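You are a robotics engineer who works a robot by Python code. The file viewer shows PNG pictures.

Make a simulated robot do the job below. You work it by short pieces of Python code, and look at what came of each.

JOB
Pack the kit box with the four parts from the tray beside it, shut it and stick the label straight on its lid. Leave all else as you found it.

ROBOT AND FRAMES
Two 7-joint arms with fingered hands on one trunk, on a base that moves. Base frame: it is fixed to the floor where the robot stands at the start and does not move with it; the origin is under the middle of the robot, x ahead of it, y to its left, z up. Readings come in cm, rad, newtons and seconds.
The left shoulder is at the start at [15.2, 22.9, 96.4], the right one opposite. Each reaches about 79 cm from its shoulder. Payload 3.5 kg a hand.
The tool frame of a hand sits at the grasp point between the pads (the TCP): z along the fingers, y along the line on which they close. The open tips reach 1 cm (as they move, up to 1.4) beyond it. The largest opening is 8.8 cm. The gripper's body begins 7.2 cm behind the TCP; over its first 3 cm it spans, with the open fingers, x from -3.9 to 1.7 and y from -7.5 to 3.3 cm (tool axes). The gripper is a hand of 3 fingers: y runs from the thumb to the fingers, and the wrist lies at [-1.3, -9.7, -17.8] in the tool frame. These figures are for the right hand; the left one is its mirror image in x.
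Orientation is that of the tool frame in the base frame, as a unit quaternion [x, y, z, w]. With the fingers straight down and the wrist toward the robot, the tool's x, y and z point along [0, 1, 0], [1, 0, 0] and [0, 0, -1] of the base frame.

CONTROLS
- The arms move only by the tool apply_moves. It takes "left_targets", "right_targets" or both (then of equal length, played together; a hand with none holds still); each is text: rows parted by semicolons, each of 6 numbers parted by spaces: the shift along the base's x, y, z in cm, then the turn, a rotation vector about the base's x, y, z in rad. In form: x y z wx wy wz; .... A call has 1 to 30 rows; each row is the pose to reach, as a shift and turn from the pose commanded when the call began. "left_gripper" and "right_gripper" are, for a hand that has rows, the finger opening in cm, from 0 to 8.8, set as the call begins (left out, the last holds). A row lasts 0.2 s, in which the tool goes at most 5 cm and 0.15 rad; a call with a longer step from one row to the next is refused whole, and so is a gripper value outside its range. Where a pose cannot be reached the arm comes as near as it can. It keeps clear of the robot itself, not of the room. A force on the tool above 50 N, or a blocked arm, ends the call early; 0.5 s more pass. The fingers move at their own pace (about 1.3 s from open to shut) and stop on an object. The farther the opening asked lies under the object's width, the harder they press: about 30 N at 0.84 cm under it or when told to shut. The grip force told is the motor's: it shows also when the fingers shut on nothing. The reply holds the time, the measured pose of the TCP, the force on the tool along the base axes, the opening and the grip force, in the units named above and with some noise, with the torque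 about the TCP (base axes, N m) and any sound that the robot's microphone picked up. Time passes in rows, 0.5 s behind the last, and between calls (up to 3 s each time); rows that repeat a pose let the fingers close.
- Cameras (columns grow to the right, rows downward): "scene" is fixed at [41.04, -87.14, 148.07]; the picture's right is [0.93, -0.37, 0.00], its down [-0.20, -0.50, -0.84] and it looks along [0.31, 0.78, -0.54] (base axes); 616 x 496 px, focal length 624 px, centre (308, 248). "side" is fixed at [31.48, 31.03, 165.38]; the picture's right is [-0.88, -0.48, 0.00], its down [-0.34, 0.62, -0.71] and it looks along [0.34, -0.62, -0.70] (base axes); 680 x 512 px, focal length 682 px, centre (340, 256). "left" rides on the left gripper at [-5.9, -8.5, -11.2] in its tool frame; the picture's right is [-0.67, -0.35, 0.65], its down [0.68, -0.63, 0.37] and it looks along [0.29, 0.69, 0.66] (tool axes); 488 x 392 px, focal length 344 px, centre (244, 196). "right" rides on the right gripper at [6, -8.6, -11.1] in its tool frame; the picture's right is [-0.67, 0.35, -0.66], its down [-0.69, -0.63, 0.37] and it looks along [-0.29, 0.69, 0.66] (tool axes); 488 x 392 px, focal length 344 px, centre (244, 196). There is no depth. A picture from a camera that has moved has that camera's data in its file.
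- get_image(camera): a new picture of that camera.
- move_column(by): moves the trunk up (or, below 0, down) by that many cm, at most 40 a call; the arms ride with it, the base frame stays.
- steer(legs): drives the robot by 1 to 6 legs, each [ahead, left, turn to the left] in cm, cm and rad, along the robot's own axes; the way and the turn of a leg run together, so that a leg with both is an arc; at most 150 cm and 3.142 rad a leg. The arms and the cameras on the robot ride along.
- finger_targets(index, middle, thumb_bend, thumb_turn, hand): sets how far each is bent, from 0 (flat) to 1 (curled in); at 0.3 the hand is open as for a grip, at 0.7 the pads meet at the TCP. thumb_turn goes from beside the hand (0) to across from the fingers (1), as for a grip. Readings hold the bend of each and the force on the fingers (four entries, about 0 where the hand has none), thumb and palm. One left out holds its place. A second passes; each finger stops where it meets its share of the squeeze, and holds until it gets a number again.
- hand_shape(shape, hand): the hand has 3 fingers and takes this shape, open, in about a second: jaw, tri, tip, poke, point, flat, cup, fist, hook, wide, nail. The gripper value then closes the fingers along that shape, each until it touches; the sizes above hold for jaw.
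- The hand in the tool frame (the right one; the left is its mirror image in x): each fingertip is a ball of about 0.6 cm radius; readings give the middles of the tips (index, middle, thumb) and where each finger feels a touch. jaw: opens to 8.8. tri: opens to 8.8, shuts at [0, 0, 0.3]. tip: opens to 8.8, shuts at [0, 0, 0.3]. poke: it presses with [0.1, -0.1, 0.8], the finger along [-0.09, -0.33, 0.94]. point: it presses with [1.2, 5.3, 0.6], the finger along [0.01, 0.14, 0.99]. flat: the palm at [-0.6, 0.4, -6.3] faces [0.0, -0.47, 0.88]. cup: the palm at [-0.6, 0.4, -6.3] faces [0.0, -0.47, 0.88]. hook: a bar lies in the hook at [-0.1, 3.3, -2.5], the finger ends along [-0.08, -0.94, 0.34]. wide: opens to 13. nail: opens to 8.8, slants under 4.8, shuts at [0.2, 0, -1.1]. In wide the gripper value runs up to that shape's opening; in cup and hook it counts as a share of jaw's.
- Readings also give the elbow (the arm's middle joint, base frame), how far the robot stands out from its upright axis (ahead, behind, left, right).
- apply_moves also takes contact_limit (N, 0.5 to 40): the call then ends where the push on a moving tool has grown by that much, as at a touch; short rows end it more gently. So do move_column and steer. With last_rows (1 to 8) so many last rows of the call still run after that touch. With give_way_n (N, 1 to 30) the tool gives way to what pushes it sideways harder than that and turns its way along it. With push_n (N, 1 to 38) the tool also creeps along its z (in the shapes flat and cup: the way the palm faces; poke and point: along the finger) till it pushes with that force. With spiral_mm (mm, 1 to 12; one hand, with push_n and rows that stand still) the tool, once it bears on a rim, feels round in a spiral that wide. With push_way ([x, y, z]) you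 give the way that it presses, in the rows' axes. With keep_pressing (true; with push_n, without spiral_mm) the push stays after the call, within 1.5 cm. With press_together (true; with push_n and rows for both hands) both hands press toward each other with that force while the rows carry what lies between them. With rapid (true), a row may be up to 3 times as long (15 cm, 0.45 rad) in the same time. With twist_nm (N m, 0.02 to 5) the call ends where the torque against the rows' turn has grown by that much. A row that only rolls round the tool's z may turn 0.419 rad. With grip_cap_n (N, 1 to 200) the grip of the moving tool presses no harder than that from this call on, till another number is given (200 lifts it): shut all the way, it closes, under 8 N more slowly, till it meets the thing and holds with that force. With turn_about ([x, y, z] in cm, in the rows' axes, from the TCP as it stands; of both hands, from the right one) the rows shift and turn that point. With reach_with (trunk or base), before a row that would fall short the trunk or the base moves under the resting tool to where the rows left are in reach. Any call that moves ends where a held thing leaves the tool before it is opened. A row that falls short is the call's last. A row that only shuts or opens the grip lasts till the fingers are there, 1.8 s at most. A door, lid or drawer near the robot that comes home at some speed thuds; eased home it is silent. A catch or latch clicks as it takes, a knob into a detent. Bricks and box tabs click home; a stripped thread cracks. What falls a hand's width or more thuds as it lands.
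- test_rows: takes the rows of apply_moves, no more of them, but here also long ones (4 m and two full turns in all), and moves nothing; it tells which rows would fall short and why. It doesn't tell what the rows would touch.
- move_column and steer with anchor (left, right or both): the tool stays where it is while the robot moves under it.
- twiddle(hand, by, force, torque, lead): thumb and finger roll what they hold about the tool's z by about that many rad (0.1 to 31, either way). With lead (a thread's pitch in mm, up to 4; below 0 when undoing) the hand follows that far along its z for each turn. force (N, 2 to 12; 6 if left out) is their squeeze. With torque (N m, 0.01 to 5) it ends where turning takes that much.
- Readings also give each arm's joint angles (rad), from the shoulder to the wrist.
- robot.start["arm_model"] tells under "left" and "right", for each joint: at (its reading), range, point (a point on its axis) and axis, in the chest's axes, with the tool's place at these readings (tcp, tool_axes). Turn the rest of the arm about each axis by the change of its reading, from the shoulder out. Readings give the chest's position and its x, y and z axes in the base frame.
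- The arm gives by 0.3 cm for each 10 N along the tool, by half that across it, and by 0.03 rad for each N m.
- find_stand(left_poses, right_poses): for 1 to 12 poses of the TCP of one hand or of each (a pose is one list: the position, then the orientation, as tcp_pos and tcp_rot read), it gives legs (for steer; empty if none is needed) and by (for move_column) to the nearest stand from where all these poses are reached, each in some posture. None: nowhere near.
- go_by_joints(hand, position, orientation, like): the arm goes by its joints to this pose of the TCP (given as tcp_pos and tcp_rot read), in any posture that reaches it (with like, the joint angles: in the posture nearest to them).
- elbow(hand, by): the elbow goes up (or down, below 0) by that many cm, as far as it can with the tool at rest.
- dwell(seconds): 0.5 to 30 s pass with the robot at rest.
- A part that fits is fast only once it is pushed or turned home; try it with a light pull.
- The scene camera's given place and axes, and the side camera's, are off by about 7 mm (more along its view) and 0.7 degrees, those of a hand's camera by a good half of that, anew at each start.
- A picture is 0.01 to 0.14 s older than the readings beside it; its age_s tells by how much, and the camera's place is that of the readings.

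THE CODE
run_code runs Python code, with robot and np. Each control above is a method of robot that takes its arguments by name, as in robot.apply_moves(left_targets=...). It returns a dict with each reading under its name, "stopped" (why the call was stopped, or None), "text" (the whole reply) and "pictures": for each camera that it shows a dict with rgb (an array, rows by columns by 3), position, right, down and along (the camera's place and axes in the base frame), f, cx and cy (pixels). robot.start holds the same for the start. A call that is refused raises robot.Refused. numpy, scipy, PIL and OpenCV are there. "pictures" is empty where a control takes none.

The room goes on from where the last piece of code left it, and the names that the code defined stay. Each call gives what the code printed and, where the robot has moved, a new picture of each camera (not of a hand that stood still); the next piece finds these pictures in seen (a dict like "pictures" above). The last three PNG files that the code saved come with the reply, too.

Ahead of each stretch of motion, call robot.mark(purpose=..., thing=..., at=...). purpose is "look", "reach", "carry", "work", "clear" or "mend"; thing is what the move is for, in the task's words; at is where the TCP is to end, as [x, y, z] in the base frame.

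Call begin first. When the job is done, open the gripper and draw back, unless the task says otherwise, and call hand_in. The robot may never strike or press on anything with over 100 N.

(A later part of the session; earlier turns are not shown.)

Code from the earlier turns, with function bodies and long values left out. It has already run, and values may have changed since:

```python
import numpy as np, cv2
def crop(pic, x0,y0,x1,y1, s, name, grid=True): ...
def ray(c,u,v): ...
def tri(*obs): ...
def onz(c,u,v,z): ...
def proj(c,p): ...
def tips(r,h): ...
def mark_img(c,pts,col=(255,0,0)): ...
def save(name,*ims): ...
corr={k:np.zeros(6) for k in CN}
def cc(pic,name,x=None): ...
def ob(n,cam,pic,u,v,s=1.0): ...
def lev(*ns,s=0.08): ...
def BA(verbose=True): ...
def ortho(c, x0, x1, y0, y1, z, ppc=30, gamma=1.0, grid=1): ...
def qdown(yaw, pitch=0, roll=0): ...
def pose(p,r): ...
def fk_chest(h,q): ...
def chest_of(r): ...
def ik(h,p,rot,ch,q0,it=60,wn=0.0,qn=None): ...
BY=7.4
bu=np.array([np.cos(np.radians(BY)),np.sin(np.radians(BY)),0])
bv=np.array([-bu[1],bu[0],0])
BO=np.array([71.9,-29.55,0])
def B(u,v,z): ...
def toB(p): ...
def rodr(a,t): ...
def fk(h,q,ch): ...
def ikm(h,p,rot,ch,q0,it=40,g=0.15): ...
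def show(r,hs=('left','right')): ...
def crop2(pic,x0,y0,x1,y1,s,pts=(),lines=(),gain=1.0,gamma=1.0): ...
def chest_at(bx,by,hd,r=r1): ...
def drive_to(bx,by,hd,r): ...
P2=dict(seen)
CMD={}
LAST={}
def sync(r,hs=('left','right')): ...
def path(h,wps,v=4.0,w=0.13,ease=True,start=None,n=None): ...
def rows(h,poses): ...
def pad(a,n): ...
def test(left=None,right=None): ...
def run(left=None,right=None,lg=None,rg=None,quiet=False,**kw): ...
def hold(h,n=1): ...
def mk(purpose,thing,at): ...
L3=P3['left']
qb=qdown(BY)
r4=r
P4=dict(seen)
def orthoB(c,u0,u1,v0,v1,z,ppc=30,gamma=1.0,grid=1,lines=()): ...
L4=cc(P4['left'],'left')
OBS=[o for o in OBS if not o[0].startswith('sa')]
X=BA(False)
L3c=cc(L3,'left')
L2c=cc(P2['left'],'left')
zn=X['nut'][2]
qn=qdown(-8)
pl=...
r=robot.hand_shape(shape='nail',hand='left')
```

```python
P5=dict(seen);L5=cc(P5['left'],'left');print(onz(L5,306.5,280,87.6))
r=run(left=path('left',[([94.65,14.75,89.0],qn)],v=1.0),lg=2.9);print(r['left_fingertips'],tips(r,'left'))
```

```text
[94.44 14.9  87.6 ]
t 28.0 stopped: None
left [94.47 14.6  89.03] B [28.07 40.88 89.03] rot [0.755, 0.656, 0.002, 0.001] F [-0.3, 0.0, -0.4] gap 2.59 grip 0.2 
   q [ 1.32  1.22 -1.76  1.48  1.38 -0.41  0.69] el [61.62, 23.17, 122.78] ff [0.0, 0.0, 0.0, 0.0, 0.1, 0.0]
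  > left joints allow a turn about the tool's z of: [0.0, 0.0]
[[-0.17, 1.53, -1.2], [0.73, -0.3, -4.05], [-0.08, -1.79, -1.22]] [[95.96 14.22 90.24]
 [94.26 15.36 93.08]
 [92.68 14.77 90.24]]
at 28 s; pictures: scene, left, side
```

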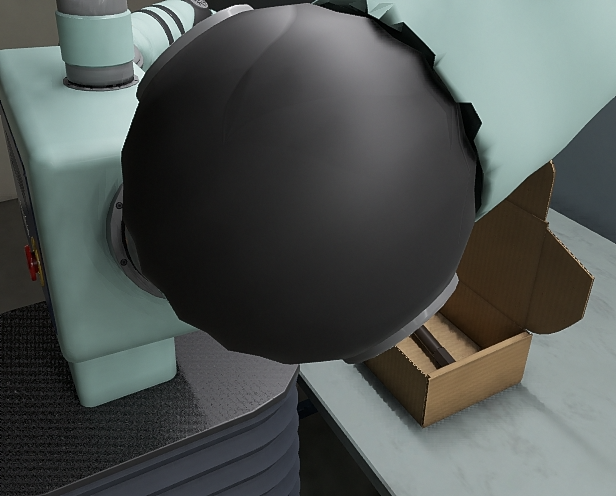

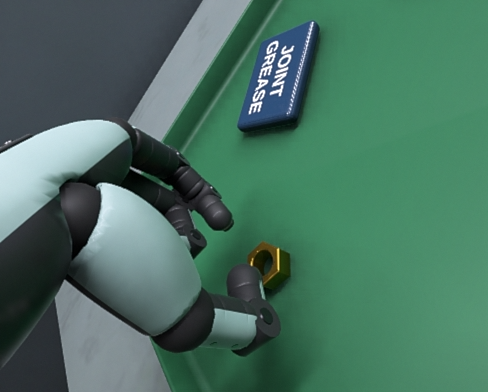

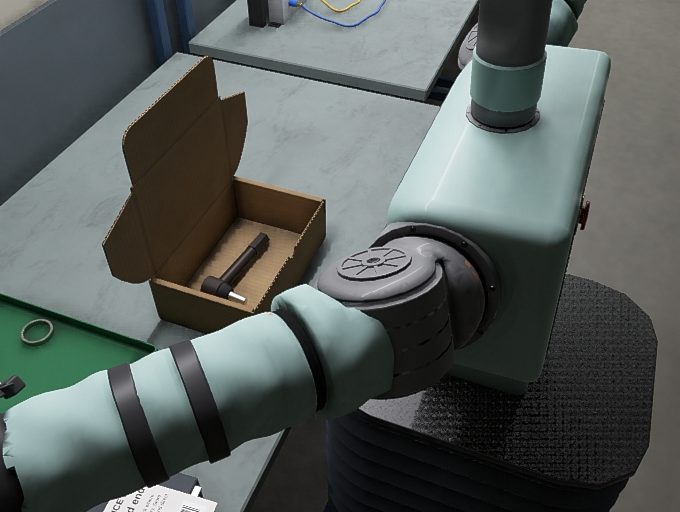

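```python
r=run(left=path('left',[([94.8,15.1,87.6],qn),([94.8,15.1,86.45],qn)],v=1.0),lg=3.3);print(r['left_fingertips'],tips(r,'left'))
if not r['stopped'] and abs(r['left_force'][2])<3:
    r=run(left=hold('left',3),push_n=3);print(tips(r,'left'))
```

```text
t 29.4 stopped: None
left [94.68 15.03 86.4 ] B [28.33 41.27 86.4 ] rot [0.755, 0.656, 0.002, 0.001] F [0.2, -0.2, 0.9] gap 3.19 grip 0.1 
   q [ 1.27  1.17 -1.76  1.41  1.37 -0.35  0.65] el [62.36, 22.61, 121.44] ff [0.0, 0.0, 0.1, 0.0, 0.1, 0.0]
  > left joints allow a turn about the tool's z of: [0.0, 0.0]
[[-0.1, 2.2, -1.04], [0.64, -0.28, -3.91], [-0.12, -2.3, -1.22]] [[96.84 14.62 87.45]
 [94.48 15.7  90.31]
 [92.38 15.23 87.61]]
left resync; off by 0.39 cm 0.004 rad
t 30.4 stopped: None
left [94.74 14.99 86.08] B [28.39 41.23 86.08] rot [0.755, 0.656, 0.002, 0.001] F [-0.2, -1.1, 0.2] gap 3.19 grip 0.1 
   q [ 1.27  1.16 -1.76  1.4   1.36 -0.35  0.65] el [62.52, 22.34, 121.23] ff [0.2, 0.1, 0.0, 0.1, 0.1, 0.1]
  > left_mean force: [0.3, 0.07, 0.17]
  > right_mean force: [-0.31, 0.11, -0.03]
  > left joints allow a turn about the tool's z of: [0.0, 0.0]
[[96.9  14.58 87.13]
 [94.54 15.66 89.99]
 [92.44 15.19 87.29]]
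at 30 s; pictures: scene, left, side
```

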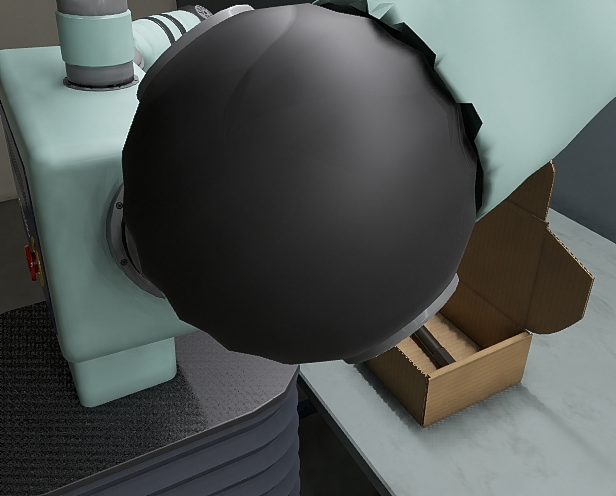

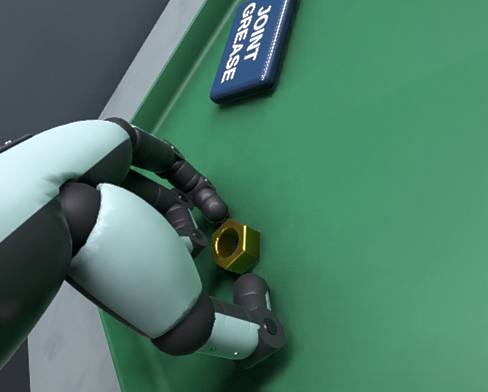

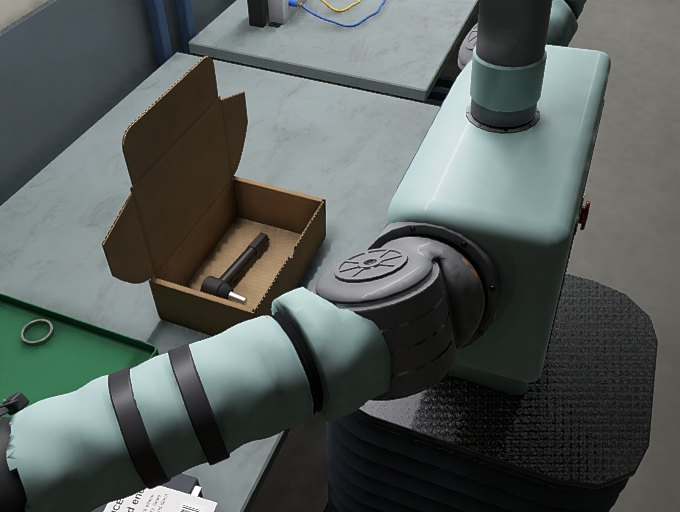

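```python
r=run(left=hold('left',3),push_n=3);print(tips(r,'left'))
r=run(left=hold('left',1),lg=0.0,push_n=3,grip_cap_n=6);print(tips(r,'left'),r['left_fingertips'])
p=CMD['left'][0]
if r['left_finger_gap']>1.0:
    mk('carry','nut',B(13,-3,86.2))
    r=run(left=[(p+[0,0,0.8*i],qn) for i in (1,2,3,4.5)]);print(r['left_fingertips'])
```

```text
left resync; off by 0.18 cm 0.004 rad
t 31.4 stopped: None
left [94.77 15.1  85.94] B [28.43 41.33 85.94] rot [0.754, 0.657, 0.003, 0.002] F [-0.2, 0.9, 2.0] gap 3.32 grip 0.0 
   q [ 1.26  1.16 -1.76  1.39  1.36 -0.34  0.65] el [62.81, 22.62, 121.24] ff [2.4, 0.0, 0.1, 0.0, 0.0, 0.1]
  > left_mean force: [0.16, 0.4, 1.83]
  > left_touch: [[-0.41, 1.96, -0.4], -, -]
  > right_mean force: [-0.02, 0.01, -0.17]
  > left joints allow a turn about the tool's z of: [0.0, 0.0]
[[96.86 14.67 87.04]
 [94.55 15.77 89.85]
 [92.47 15.38 87.25]]
left resync; off by 0.06 cm 0.000 rad
t 32.3 stopped: None
left [94.75 15.05 85.96] B [28.4  41.29 85.96] rot [0.754, 0.657, 0.003, 0.002] F [0.4, 0.7, 3.3] gap 1.82 grip 0.7 
   q [ 1.26  1.16 -1.76  1.39  1.37 -0.35  0.65] el [62.81, 22.62, 121.24] ff [3.8, 0.1, 0.0, 0.0, 0.9, 0.0]
  > left_touch: [[-0.48, 0.84, -0.45], -, [-0.08, -1.28, -0.93]]
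  > left joints allow a turn about the tool's z of: [0.0, 0.0]
[[96.09 14.67 86.94]
 [94.53 15.72 89.87]
 [92.95 15.11 87.01]] [[-0.19, 1.39, -0.97], [0.64, -0.28, -3.91], [-0.18, -1.78, -1.06]]
t 33.7 stopped: None
left [94.88 14.99 89.47] B [28.53 41.21 89.47] rot [0.755, 0.655, -0.002, -0.001] F [0.5, 0.6, -0.1] gap 1.42 grip 6.2 
   q [ 1.33  1.22 -1.76  1.46  1.48 -0.42  0.59] el [61.7, 23.12, 123.01] ff [5.3, 0.0, 0.0, 0.1, 5.2, 0.1]
  > left_touch: [[-0.08, 0.77, -0.99], -, [-0.02, -1.13, -1.09]]
  > left joints allow a turn about the tool's z of: [0.0, 0.0]
[[-0.15, 1.28, -1.0], [0.71, -0.3, -4.75], [-0.21, -1.52, -1.13]]
at 34 s; pictures: scene, left, side
```

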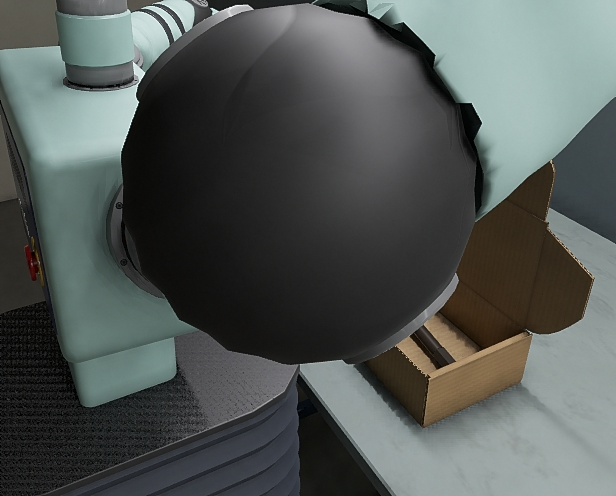

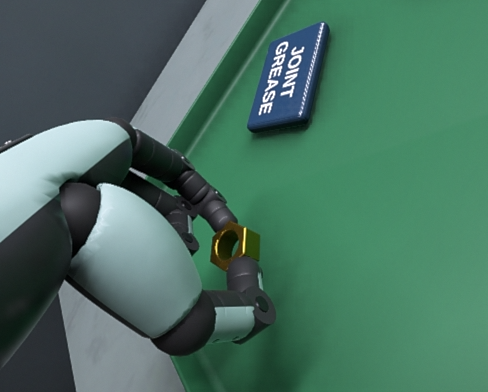

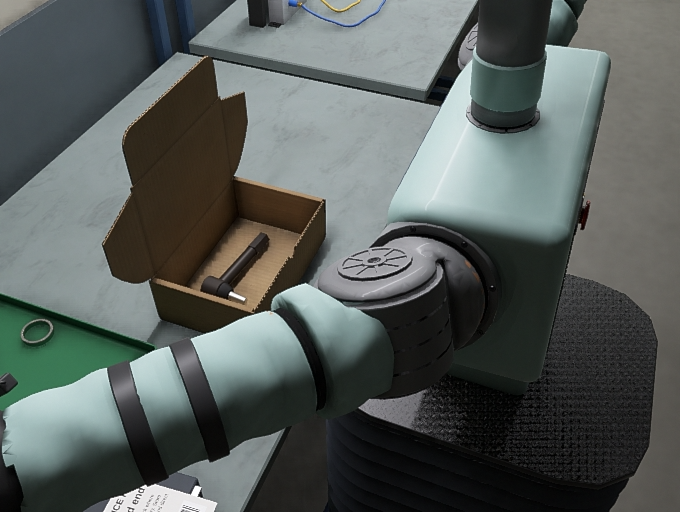

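```python
qd=qdown(BY-45)
NUT=(4.7,-5.4)
mk('carry','nut',B(*NUT,86.1))
pl=path('left',[([92,12,95],qdown(-9)),(B(11,25,98.5),qdown(-14)),(B(7,9,98.5),qdown(-26)),(B(5.2,-3.5,96),qdown(-35)),(B(*NUT,91),qd),(B(*NUT,86.7),qd)],v=3.8)
print(len(pl));test(left=pl)
r=run(left=pl)
```

```text
20
test: every row is in reach
left fingertips at the last pose, as now bent (base frame): [[78.0, -35.2, 87.6], [77.4, -33.5, 91.4], [75.8, -33.5, 87.7]]
t 38.8 stopped: None
left [ 77.23 -34.45  86.54] B [ 4.65 -5.55 86.54] rot [0.897, 0.443, -0.003, -0.002] F [-1.1, -0.3, 0.6] gap 1.39 grip 5.6 
   q [ 1.41  0.26 -1.69  1.83  0.88 -1.24  1.79] el [73.92, -0.79, 114.88] ff [5.1, 0.0, 0.0, 0.0, 5.0, 0.1]
  > left_touch: [[-0.24, 0.8, -1.17], -, [-0.18, -1.1, -1.19]]
  > left joints allow a turn about the tool's z of: [0.873, -1.047]
at 39 s; pictures: scene, left, side
```

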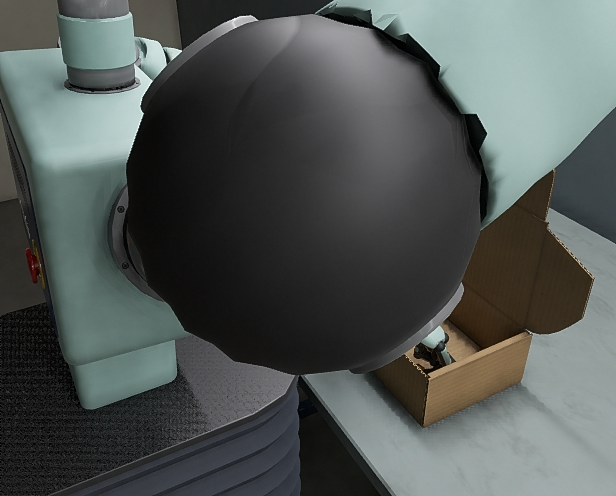

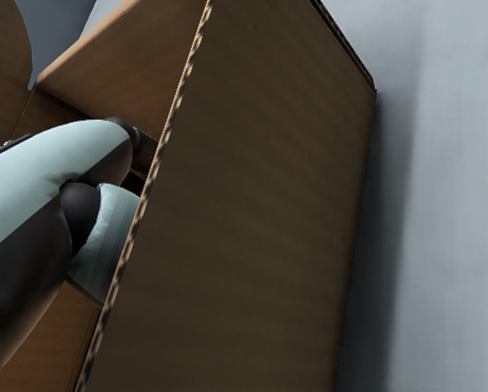

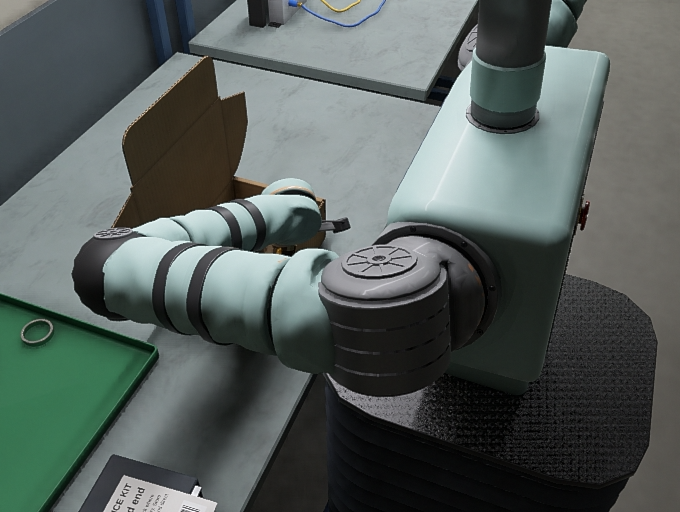

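```python
r=run(left=path('left',[(B(*NUT,86.1),qd)],v=0.3,ease=False),contact_limit=2.0);print(tips(r,'left'))
mk('clear','nut',B(6,0,99))
r=run(left=hold('left',1),lg=2.9);print(r['left_fingertips'])
```

```text
t 39.8 stopped: None
left [ 77.23 -34.37  85.96] B [ 4.66 -5.47 85.96] rot [0.897, 0.443, -0.002, -0.003] F [0.8, -0.2, 0.4] gap 1.39 grip 6.1 
   q [ 1.4   0.26 -1.7   1.81  0.86 -1.23  1.78] el [73.68, -1.01, 114.31] ff [5.1, 0.0, 0.0, 0.1, 5.0, 0.0]
  > left_touch: [[-0.17, 0.81, -1.1], -, [-0.17, -1.11, -1.04]]
  > left joints allow a turn about the tool's z of: [0.873, -1.047]
[[ 77.97 -35.23  87.03]
 [ 77.52 -33.8   90.85]
 [ 75.88 -33.65  87.09]]
t 41.1 stopped: None
left [ 77.23 -34.38  85.97] B [ 4.66 -5.48 85.97] rot [0.897, 0.443, -0.003, -0.002] F [0.3, 0.1, 0.3] gap 2.81 grip 0.1 
   q [ 1.4   0.26 -1.7   1.82  0.86 -1.23  1.78] el [73.68, -1.01, 114.31] ff [0.1, 0.0, 0.1, 0.0, 0.0, 0.0]
  > left_mean force: [0.01, -0.07, -0.21]
  > right_mean force: [-0.13, -0.03, -0.41]
  > left joints allow a turn about the tool's z of: [0.873, -1.047]
[[-0.08, 1.92, -1.02], [0.63, -0.42, -4.1], [-0.08, -2.24, -1.11]]
at 41 s; pictures: scene, left, side
```

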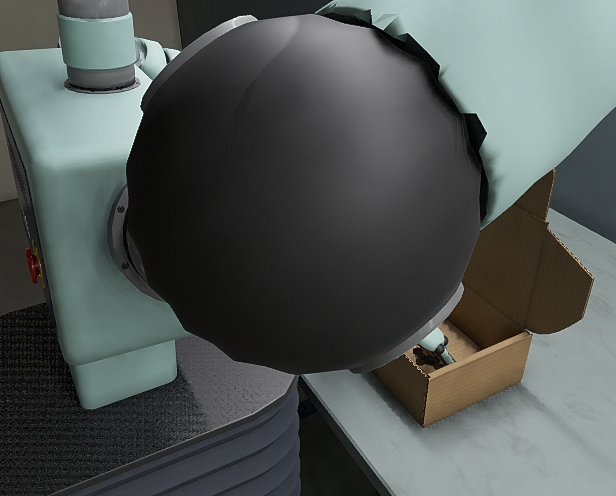

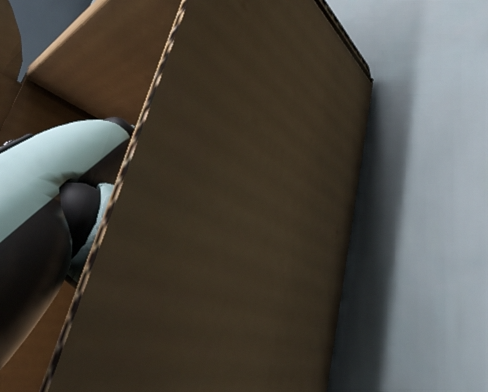

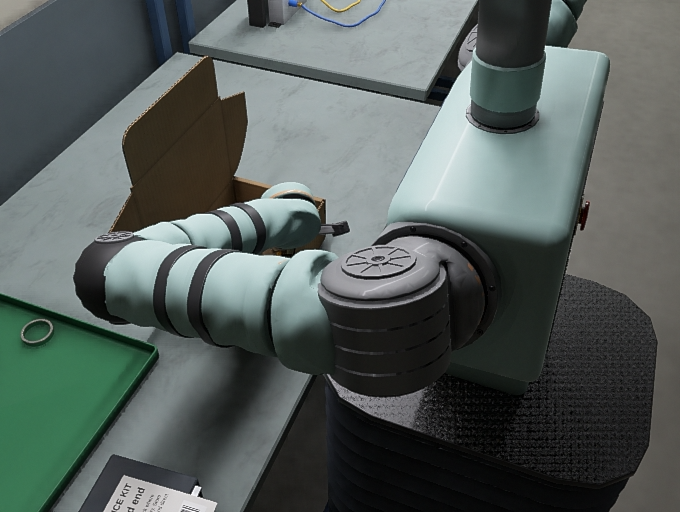

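```python
qg=qdown(-14)
RING=np.array([100.25,-3.65,0])
mk('clear','nut',B(6.5,-2,97))
r=run(left=path('left',[(B(4.9,-5.4,90),qd)],v=2.5,ease=False),quiet=True)
mk('reach','ring',RING+[0,0,86])
pl=path('left',[(B(5.8,-3.5,96),qdown(-35)),(B(7.5,9,98.5),qdown(-26)),(B(12,25,98),qdown(-17)),(B(24,28.5,95),qg),(RING+[0.1,0.1,90.5],qg),(RING+[0.1,0.1,88.0],qg)],v=4.2)
print(len(pl));test(left=pl)
r=run(left=pl,lg=5.0);print(r['left_fingertips'],tips(r,'left'))
Lx=cc(seen['left'],'left') if False else cc(r['pictures']['left'],'left')
save('a.png',ortho(Lx,96,105,-8,1,87.15,70,grid=1))
```

```text
17
test: every row is in reach
left fingertips at the last pose, as now bent (base frame): [[102.2, -4.1, 88.9], [100.1, -2.7, 91.9], [98.1, -3.1, 89.0]]
t 45.8 stopped: None
left [100.25  -3.42  87.85] B [31.48 22.26 87.85] rot [0.788, 0.616, -0.003, -0.001] F [0.2, -0.7, 0.5] gap 5.02 grip 0.0 
   q [ 1.39  0.81 -1.68  1.36  1.24 -0.64  1.01] el [70.13, 14.58, 119.46] ff [0.0, 0.0, 0.0, 0.0, 0.1, 0.0]
  > left joints allow a turn about the tool's z of: [0.0, -1.92]
[[-0.02, 3.06, -0.96], [0.67, -0.28, -4.0], [-0.01, -3.1, -0.98]] [[103.22  -4.18  88.79]
 [100.16  -2.69  91.85]
 [ 97.25  -2.68  88.85]]
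Traceback (most recent call last):
  File "code26", line 10, in <module>
    Lx=cc(seen['left'],'left') if False else cc(r['pictures']['left'],'left')
                                                ~~~~~~~~~~~~~^^^^^^^^
KeyError: 'left'
at 46 s; pictures: scene, left, side
```

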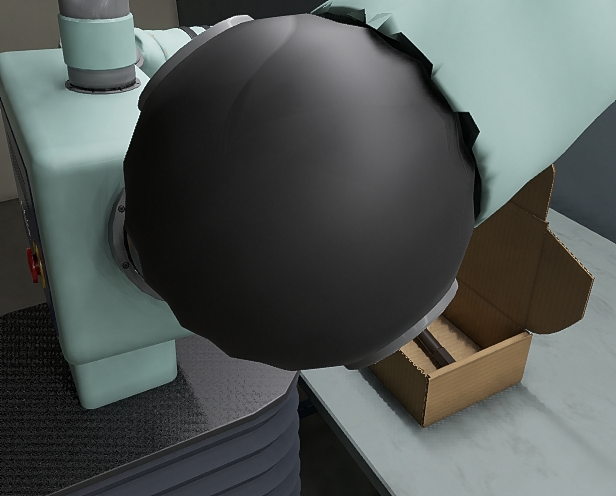

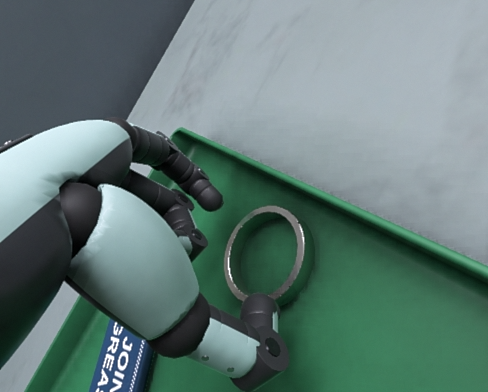

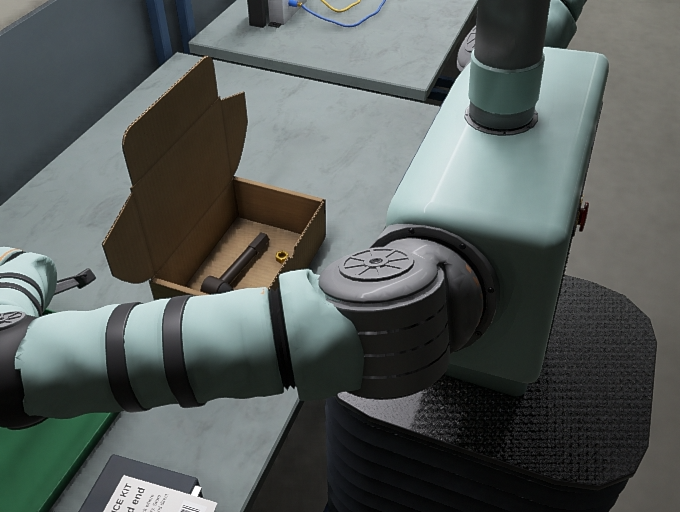

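```python
P6=dict(seen);r6=LAST['r'];Lx=cc(P6['left'],'left')
save('a.png',ortho(Lx,96,105,-8,1,87.1,70,grid=1),crop2(Lx,170,160,330,350,4,tips(r6,'left'),gamma=0.7))
D6=cc(P6['side'],'side');print(toB(onz(D6,282.3,256.5,87.5)))
```

```text
[ 4.36 -5.03 87.5 ]
at 46 s; pictures: a.png
```

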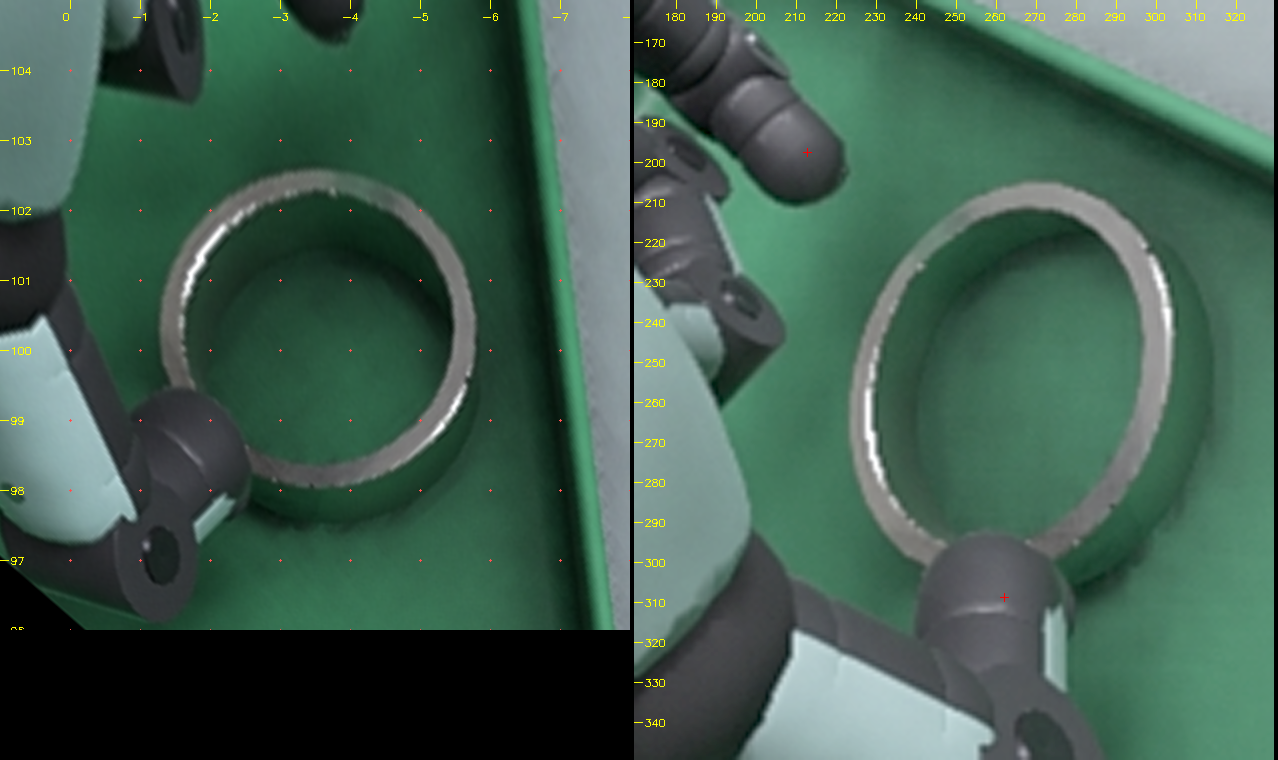

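```python
p=CMD['left'][0]+[0.03,-0.05,0]
r=run(left=path('left',[([p[0],p[1],86.2],qg)],v=0.6,ease=False),contact_limit=2.5);print(tips(r,'left'))
if r['left_tcp_pos'][2]<86.35:
    r=run(left=hold('left',2),push_n=3,quiet=True);print(r['left_tcp_pos'],r['left_force'])
    r=run(left=hold('left',3),lg=0.0,push_n=3,grip_cap_n=6);print(r['left_fingertips'])
    p=CMD['left'][0]
    if 3.5<r['left_finger_gap']<4.9:
        mk('carry','ring',B(4.6,-5.3,86.3))
        r=run(left=[(p+[0,0,0.8*i],qg) for i in (1,2,3,4.5)]);print(r['left_fingertips'])
```

```text
t 46.9 stopped: None
left [100.33  -3.59  86.18] B [31.54 22.08 86.18] rot [0.789, 0.615, -0.003, -0.002] F [0.4, -0.1, 2.6] gap 5.0 grip 0.2 
   q [ 1.37  0.78 -1.7   1.31  1.21 -0.59  1.02] el [70.25, 13.8, 118.26] ff [2.7, 0.0, 0.0, 0.0, 0.1, 0.0]
  > left_touch: [[-0.26, 2.99, -0.29], -, -]
  > left joints allow a turn about the tool's z of: [0.0, -1.745]
[[103.3   -4.36  87.12]
 [100.25  -2.87  90.18]
 [ 97.33  -2.84  87.18]]
left resync; off by 0.06 cm 0.005 rad
[100.33, -3.59, 86.17] [0.7, -1.4, 2.2]
left resync; off by 0.22 cm 0.003 rad
t 48.6 stopped: None
left [100.41  -3.56  85.97] B [31.62 22.1  85.97] rot [0.789, 0.615, -0.003, -0.002] F [0.6, 0.8, 0.9] gap 4.1 grip 6.3 
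   q [ 1.36  0.77 -1.7   1.31  1.2  -0.59  1.02] el [70.09, 13.66, 118.15] ff [6.2, 0.0, 0.0, 0.0, 4.9, 0.0]
  > left_mean force: [-0.15, -0.04, 0.42]
  > left_touch: [[-0.22, 2.3, -0.89], -, [-0.07, -2.2, -1.22]]
  > right_mean force: [0.04, -0.19, 0.19]
  > left joints allow a turn about the tool's z of: [0.0, -1.745]
[[-0.08, 2.63, -1.1], [0.68, -0.35, -4.3], [-0.11, -2.56, -1.22]]
t 49.8 stopped: None
left [100.14  -3.44  89.54] B [31.37 22.26 89.54] rot [0.788, 0.615, 0.003, 0.0] F [-0.8, 0.6, -0.6] gap 4.08 grip 5.7 
   q [ 1.42  0.83 -1.68  1.4   1.24 -0.66  1.04] el [70.06, 14.59, 120.43] ff [5.2, 0.0, 0.0, 0.1, 5.2, 0.1]
  > left_touch: [[-0.14, 2.25, -1.15], -, [-0.25, -2.23, -1.21]]
  > left joints allow a turn about the tool's z of: [0.0, -1.92]
[[-0.08, 2.63, -1.1], [0.62, -0.15, -4.87], [-0.11, -2.56, -1.22]]
at 50 s; pictures: scene, left, side
```

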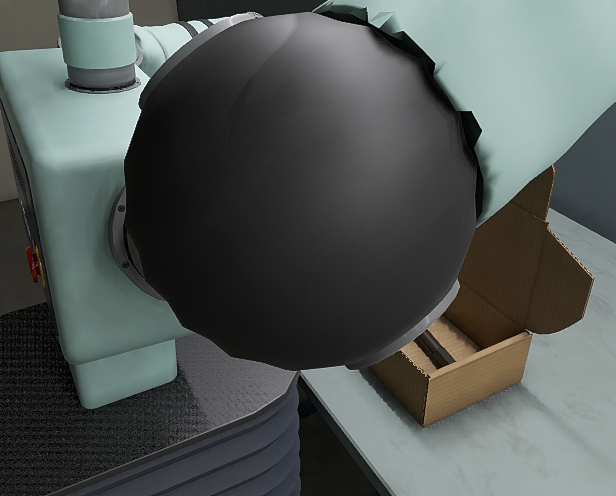

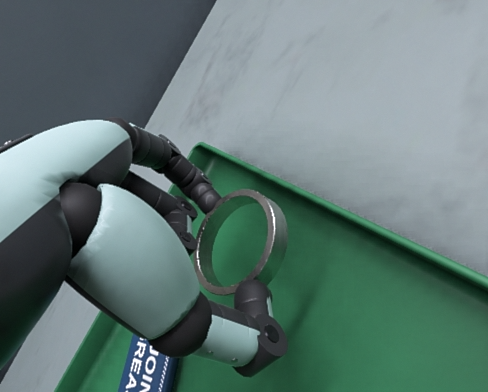

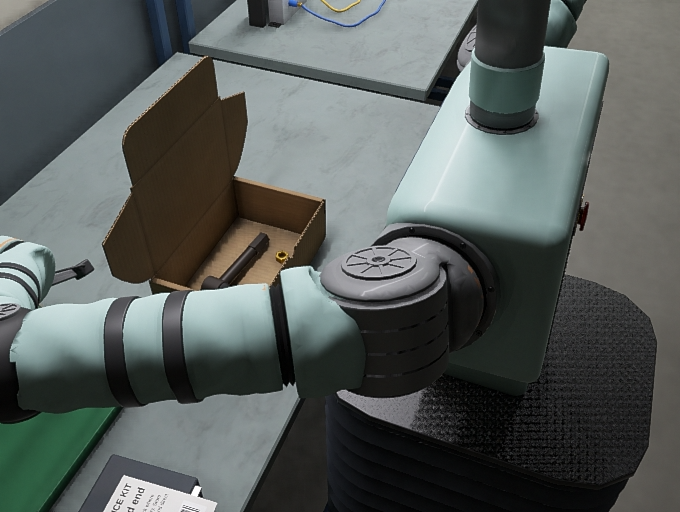

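```python
qe=qdown(BY-58);RG=(4.7,-5.3)
pl=path('left',[(B(24,28.5,95.5),qg),(B(12,25,98.5),qdown(-20)),(B(7,9,98.5),qdown(-35)),(B(5.2,-3.5,96),qdown(-47)),(B(*RG,91),qe),(B(*RG,87.6),qe)],v=3.8)
print(len(pl));test(left=pl)
r=run(left=pl)
if not r['stopped'] and r['left_finger_gap']>3.5:
    r=run(left=path('left',[(B(*RG,86.2),qe)],v=0.4,ease=False),contact_limit=2.0)
```

```text
19
test: every row is in reach
left fingertips at the last pose, as now bent (base frame): [[78.7, -36.3, 88.7], [77.5, -33.6, 92.5], [75.4, -32.3, 88.7]]
t 54.0 stopped: None
left [ 77.08 -34.25  87.42] B [ 4.53 -5.33 87.42] rot [0.942, 0.336, 0.001, 0.002] F [0.3, 0.3, -1.0] gap 4.05 grip 6.1 
   q [ 1.42  0.33 -1.68  1.85  0.88 -1.04  1.48] el [73.98, 1.06, 115.71] ff [4.7, 0.1, 0.0, 0.0, 4.8, 0.0]
  > left_touch: [[-0.2, 2.33, -1.08], -, [-0.18, -2.23, -1.19]]
  > left joints allow a turn about the tool's z of: [0.524, -1.222]
t 55.3 stopped: None
left [ 77.06 -34.3   86.12] B [ 4.51 -5.38 86.12] rot [0.942, 0.337, -0.001, 0.001] F [0.2, -0.7, -0.5] gap 4.05 grip 5.6 
   q [ 1.39  0.31 -1.69  1.82  0.85 -1.03  1.47] el [73.6, 0.72, 114.52] ff [4.7, 0.0, 0.0, 0.0, 4.8, 0.1]
  > left_touch: [[-0.14, 2.31, -1.08], -, [-0.15, -2.19, -1.16]]
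  > left joints allow a turn about the tool's z of: [0.524, -1.396]
at 55 s; pictures: scene, left, side
```

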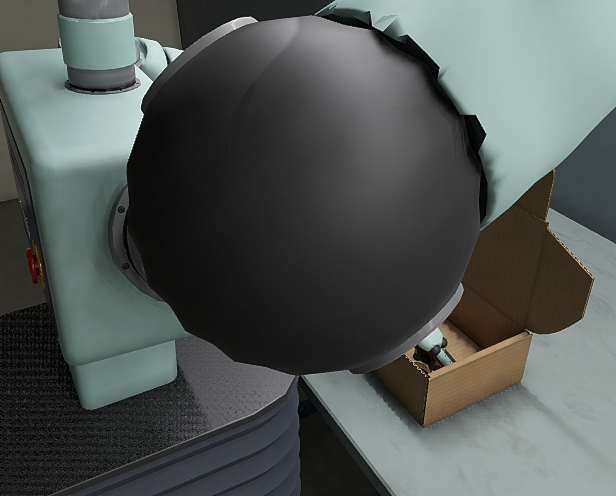

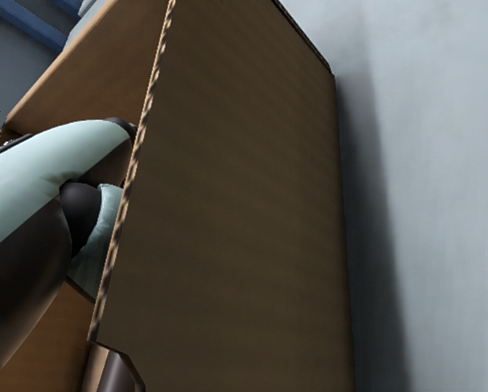

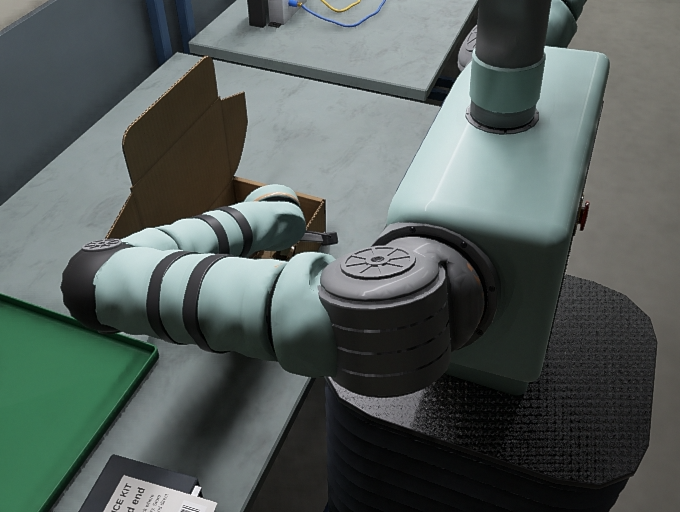

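```python
mk('clear','ring',B(5,-5,91))
r=run(left=hold('left',1),lg=5.0,quiet=True);print(r['left_finger_gap'],r['left_finger forces'],r['left_force'])
qs=qdown(35);SA=np.array([103.7,7.0,0])
pl=path('left',[(B(4.8,-5.3,91),qe),(B(5.8,-3.5,96.5),qdown(-46)),(B(7.5,9,98.5),qdown(-28)),(B(12,26,98),qdown(-6)),(B(25,33,95),qdown(20)),(SA+[0.1,0,90.5],qs),(SA+[0.1,0,88.0],qs)],v=4.2,w=0.135)
print(len(pl));test(left=pl)
mk('reach','grease sachet',SA+[0,0,86])
r=run(left=pl);print(r['left_fingertips'],tips(r,'left'))
```

```text
4.96 [0.0, 0.1, 0.0, 0.0, 0.0, 0.0] [0.4, -0.2, -0.6]
19
test: every row is in reach
left fingertips at the last pose, as now bent (base frame): [[106.3, 8.6, 89.0], [103.0, 7.3, 92.0], [101.1, 5.1, 88.9]]
t 61.2 stopped: None
left [103.55   7.01  88.06] B [36.1  32.18 88.06] rot [0.46, 0.888, 0.002, 0.0] F [0.2, -0.7, -0.4] gap 4.96 grip 0.1 
   q [ 1.36  0.74 -1.63  1.11  1.23 -1.11  1.82] el [70.75, 12.93, 118.25] ff [0.0, 0.0, 0.0, 0.1, 0.0, 0.0]
  > left joints allow a turn about the tool's z of: [0.698, -0.873]
[[-0.07, 3.11, -1.05], [0.81, -0.31, -4.05], [0.04, -3.18, -1.0]] [[106.13   8.74  89.12]
 [102.82   7.48  92.11]
 [100.93   5.2   89.05]]
at 61 s; pictures: scene, left, side
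```

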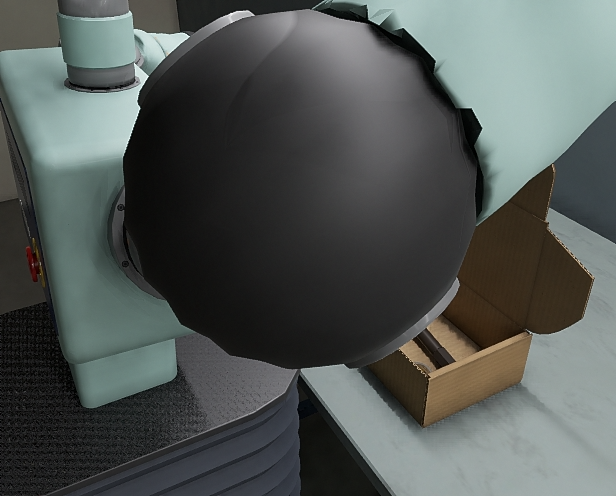

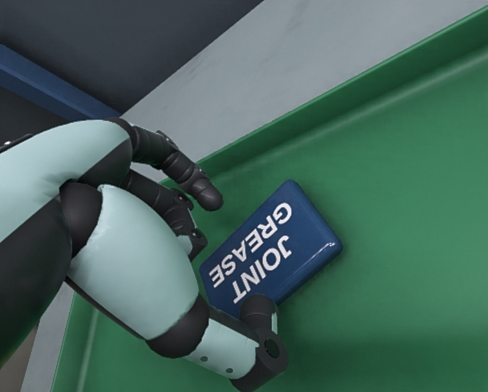

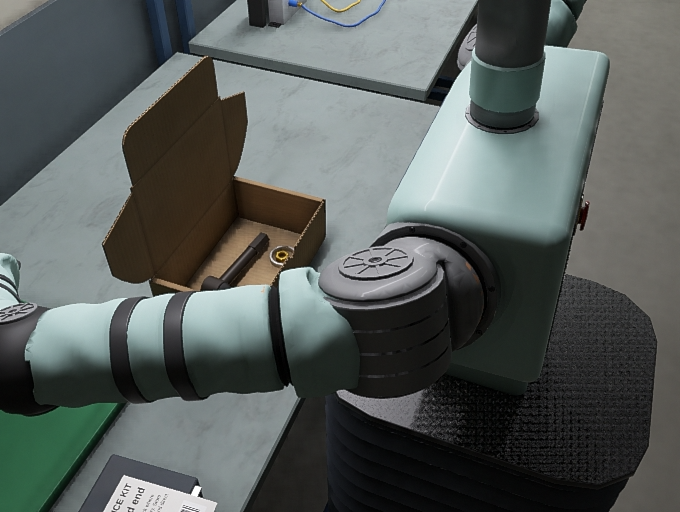

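```python
P7=dict(seen);r7=LAST['r'];Lx=cc(P7['left'],'left')
save('a.png',ortho(Lx,98,110,1,13,87.1,55,grid=1),ortho(Lx,98,110,1,13,86.7,55,grid=1))
save('b.png',orthoB(cc(P5['side'],'side'),-2,18,-14,14,88.0,32,gamma=0.7),orthoB(cc(P7['side'],'side'),-2,18,-14,14,87.1,32,gamma=0.7))
```

```text
at 61 s; pictures: a.png, b.png
```

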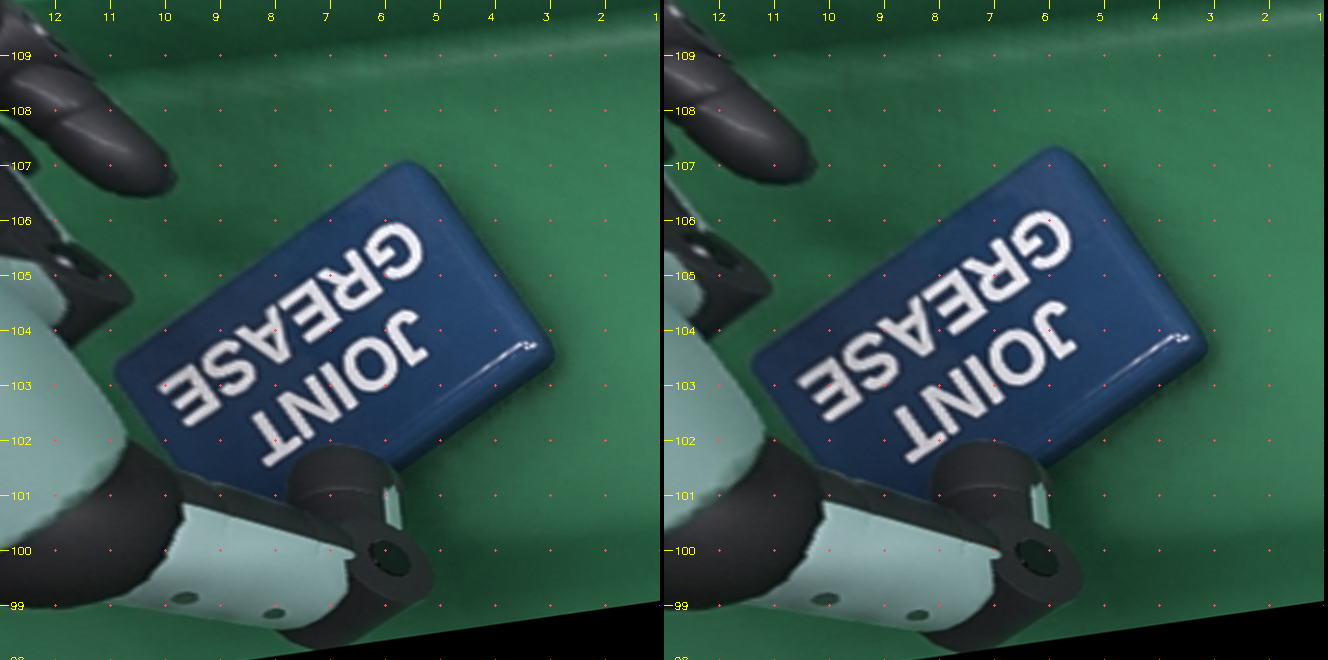

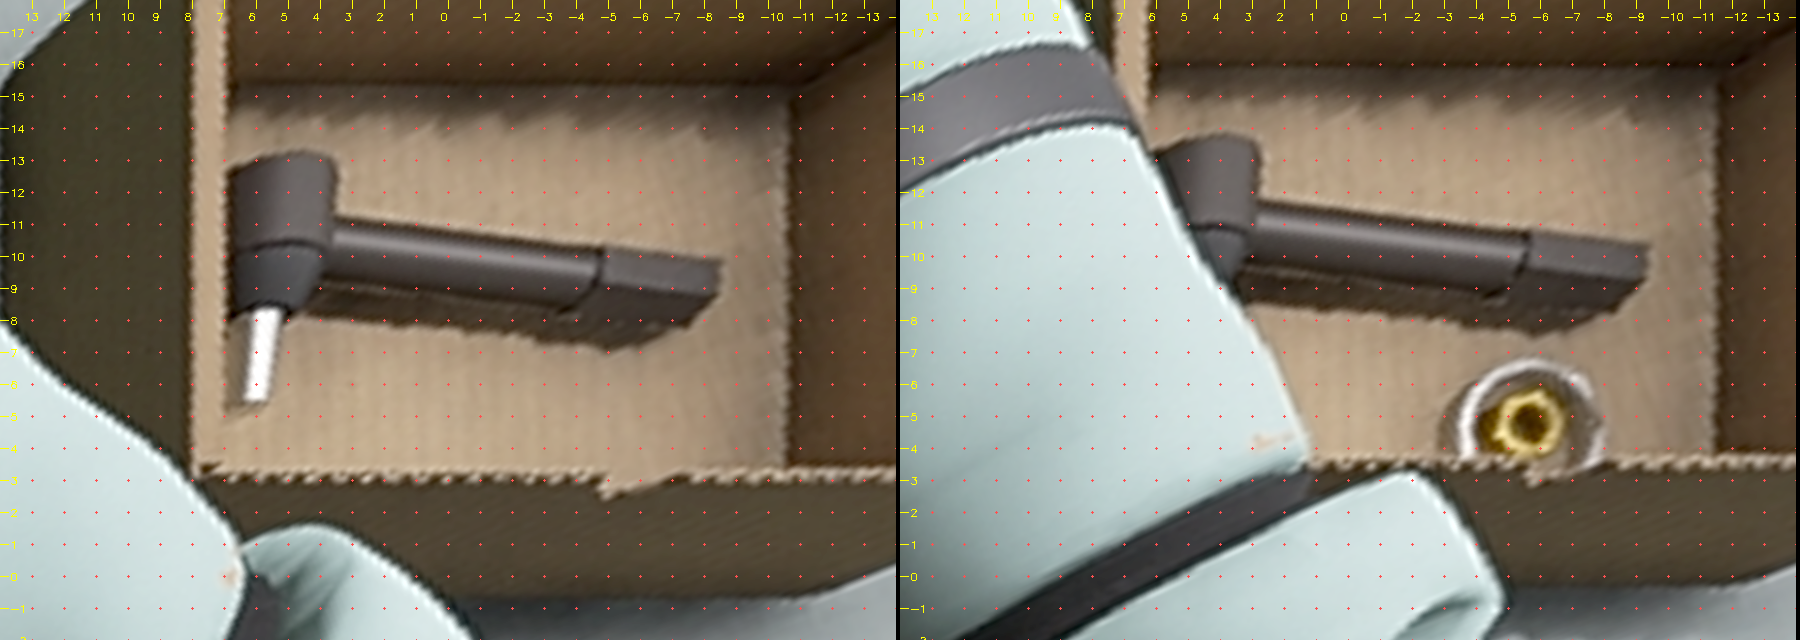

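```python
p=CMD['left'][0]+[-0.1,0.25,0]
r=run(left=path('left',[([p[0],p[1],87.3],qs),([p[0],p[1],86.0],qs)],v=0.6,ease=False),contact_limit=2.5);print(tips(r,'left'))
if r['left_tcp_pos'][2]<86.35:
    if r['left_force'][2]<1.5: r=run(left=hold('left',2),push_n=3,quiet=True);print(r['left_tcp_pos'],r['left_force'])
    r=run(left=hold('left',3),lg=0.0,push_n=3,grip_cap_n=6);print(r['left_fingertips'])
    p=CMD['left'][0]
    if 3.3<r['left_finger_gap']<4.8:
        mk('carry','grease sachet',B(5.5,1,87.3))
        r=run(left=[(p+[0,0,0.8*i],qs) for i in (1,2,3,4.5)]);print(r['left_fingertips'])
```

```text
left resync; off by 0.22 cm 0.002 rad
t 62.8 stopped: stopped in row 4 (left hand): the force on the tool changed by as much as was asked; the commanded pose now lies on the row's line, as far along as the tool got
left [103.51   7.18  86.09] B [36.08 32.35 86.09] rot [0.461, 0.887, 0.001, 0.0] F [0.6, 0.5, 0.8] gap 4.96 grip 0.1 
   q [ 1.33  0.7  -1.63  1.06  1.2  -1.07  1.81] el [70.89, 12.34, 117.04] ff [0.3, 0.0, 0.1, 0.0, 0.5, 0.0]
  > left_touch: [-, -, [0.35, -2.76, -0.26]]
  > left joints allow a turn about the tool's z of: [0.524, -0.698]
  > stopped in row 4 (left hand): the force on the tool changed by as much as was asked; the commanded pose now lies on the row's line, as far along as the tool got
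[[106.02   8.99  87.1 ]
 [102.79   7.66  90.14]
 [100.88   5.38  87.08]]
left resync; off by 0.16 cm 0.000 rad
[103.59, 7.08, 86.18] [0.9, -0.6, 3.9]
left resync; off by 0.38 cm 0.003 rad
t 65.3 stopped: None
left [103.58   7.33  85.89] B [36.17 32.49 85.89] rot [0.461, 0.887, 0.002, 0.001] F [-0.4, -0.1, 2.5] gap 4.1 grip 6.5 
   q [ 1.33  0.7  -1.63  1.05  1.2  -1.07  1.81] el [70.62, 12.06, 116.79] ff [8.1, 0.1, 0.0, 0.0, 7.1, 0.1]
  > left_mean force: [-0.7, 0.23, 2.71]
  > left_touch: [[-0.14, 2.34, -0.83], -, [0.02, -2.09, -1.1]]
  > right_mean force: [0.03, -0.26, -0.07]
  > left joints allow a turn about the tool's z of: [0.524, -0.698]
[[-0.11, 2.59, -1.12], [0.68, -0.17, -4.84], [-0.09, -2.71, -1.11]]
t 66.6 stopped: None
left [103.5    7.13  89.42] B [36.06 32.3  89.42] rot [0.461, 0.887, -0.002, 0.0] F [0.4, -0.4, -0.2] gap 4.11 grip 5.6 
   q [ 1.37  0.76 -1.6   1.14  1.25 -1.14  1.81] el [70.5, 13.14, 118.75] ff [5.9, 0.0, 0.0, 0.1, 5.9, 0.0]
  > left_touch: [[-0.12, 2.27, -1.09], -, [-0.14, -2.23, -1.08]]
  > left joints allow a turn about the tool's z of: [0.698, -0.873]
[[-0.14, 2.7, -1.1], [0.68, -0.17, -4.84], [-0.14, -2.6, -1.02]]
at 67 s; pictures: scene, left, side
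```

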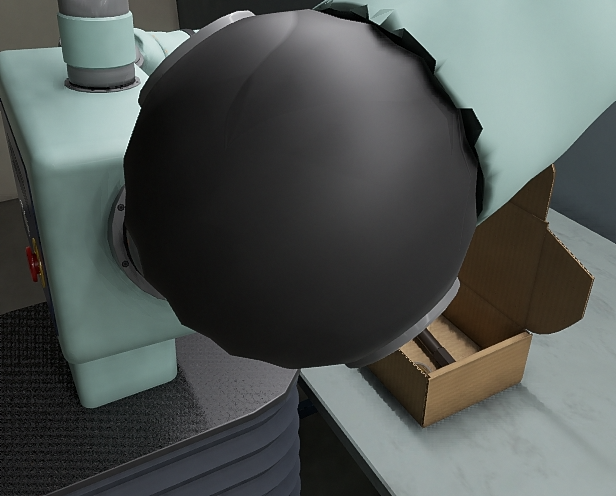

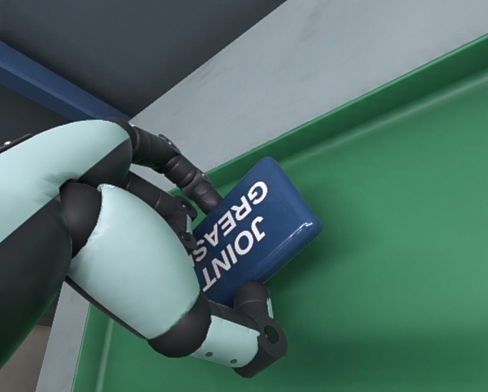

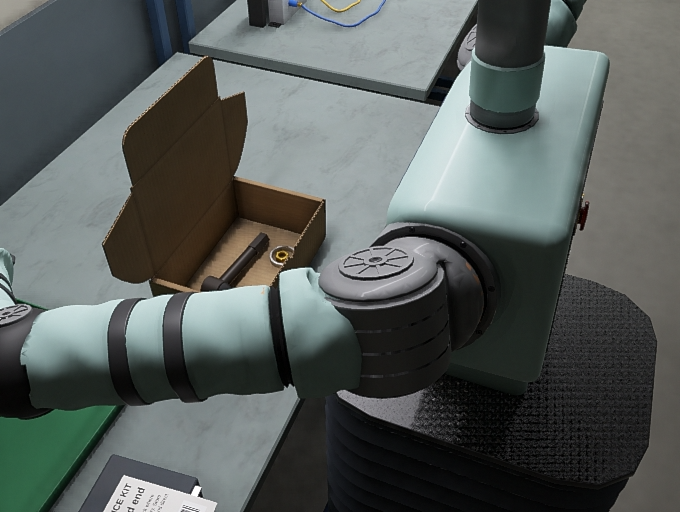

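```python
qf=qdown(BY-12);SP=(6.2,0.9)
pl=path('left',[(B(25,33,95.5),qdown(22)),(B(12,27,98.5),qdown(8)),(B(7.5,12,98.5),qdown(0)),(B(6.4,2.2,96),qf),(B(*SP,91.5),qf),(B(*SP,88.8),qf)],v=3.8)
print(len(pl));test(left=pl)
r=run(left=pl)
if not r['stopped'] and r['left_finger_gap']>3.5:
    r=run(left=path('left',[(B(*SP,86.8),qf)],v=0.4,ease=False),contact_limit=2.0)
```

```text
18
test: every row is in reach
left fingertips at the last pose, as now bent (base frame): [[80.6, -28.3, 89.8], [77.8, -27.3, 93.6], [75.3, -27.9, 89.8]]
t 70.7 stopped: None
left [ 77.88 -28.    88.71] B [ 6.13  0.77 88.71] rot [0.735, 0.678, -0.001, 0.0] F [-0.7, 0.3, -0.7] gap 4.09 grip 6.4 
   q [ 1.48  0.31 -1.72  1.97  1.13 -1.73  2.51] el [74.3, 0.03, 116.9] ff [5.3, 0.0, 0.0, 0.0, 5.4, 0.0]
  > left_touch: [[-0.08, 2.32, -1.08], -, [-0.15, -2.24, -1.1]]
  > left joints allow a turn about the tool's z of: [2.443, -0.349]
left resync; off by 1.12 cm 0.004 rad
t 72.1 stopped: stopped in row 5 (left hand): the force on the tool changed by as much as was asked; the commanded pose now lies on the row's line, as far along as the tool got
left [ 77.88 -28.17  87.87] B [ 6.11  0.6  87.87] rot [0.735, 0.678, -0.002, -0.001] F [-1.7, -0.7, 0.1] gap 4.07 grip 6.0 
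   q [ 1.46  0.31 -1.73  1.95  1.11 -1.72  2.5 ] el [74.39, 0.2, 116.52] ff [7.1, 0.1, 0.1, 0.1, 6.2, 0.0]
  > left_touch: [[-0.11, 2.35, -1.02], -, [-0.04, -2.18, -1.11]]
  > left joints allow a turn about the tool's z of: [2.618, -0.349]
  > stopped in row 5 (left hand): the force on the tool changed by as much as was asked; the commanded pose now lies on the row's line, as far along as the tool got
at 72 s; pictures: scene, left, side
```

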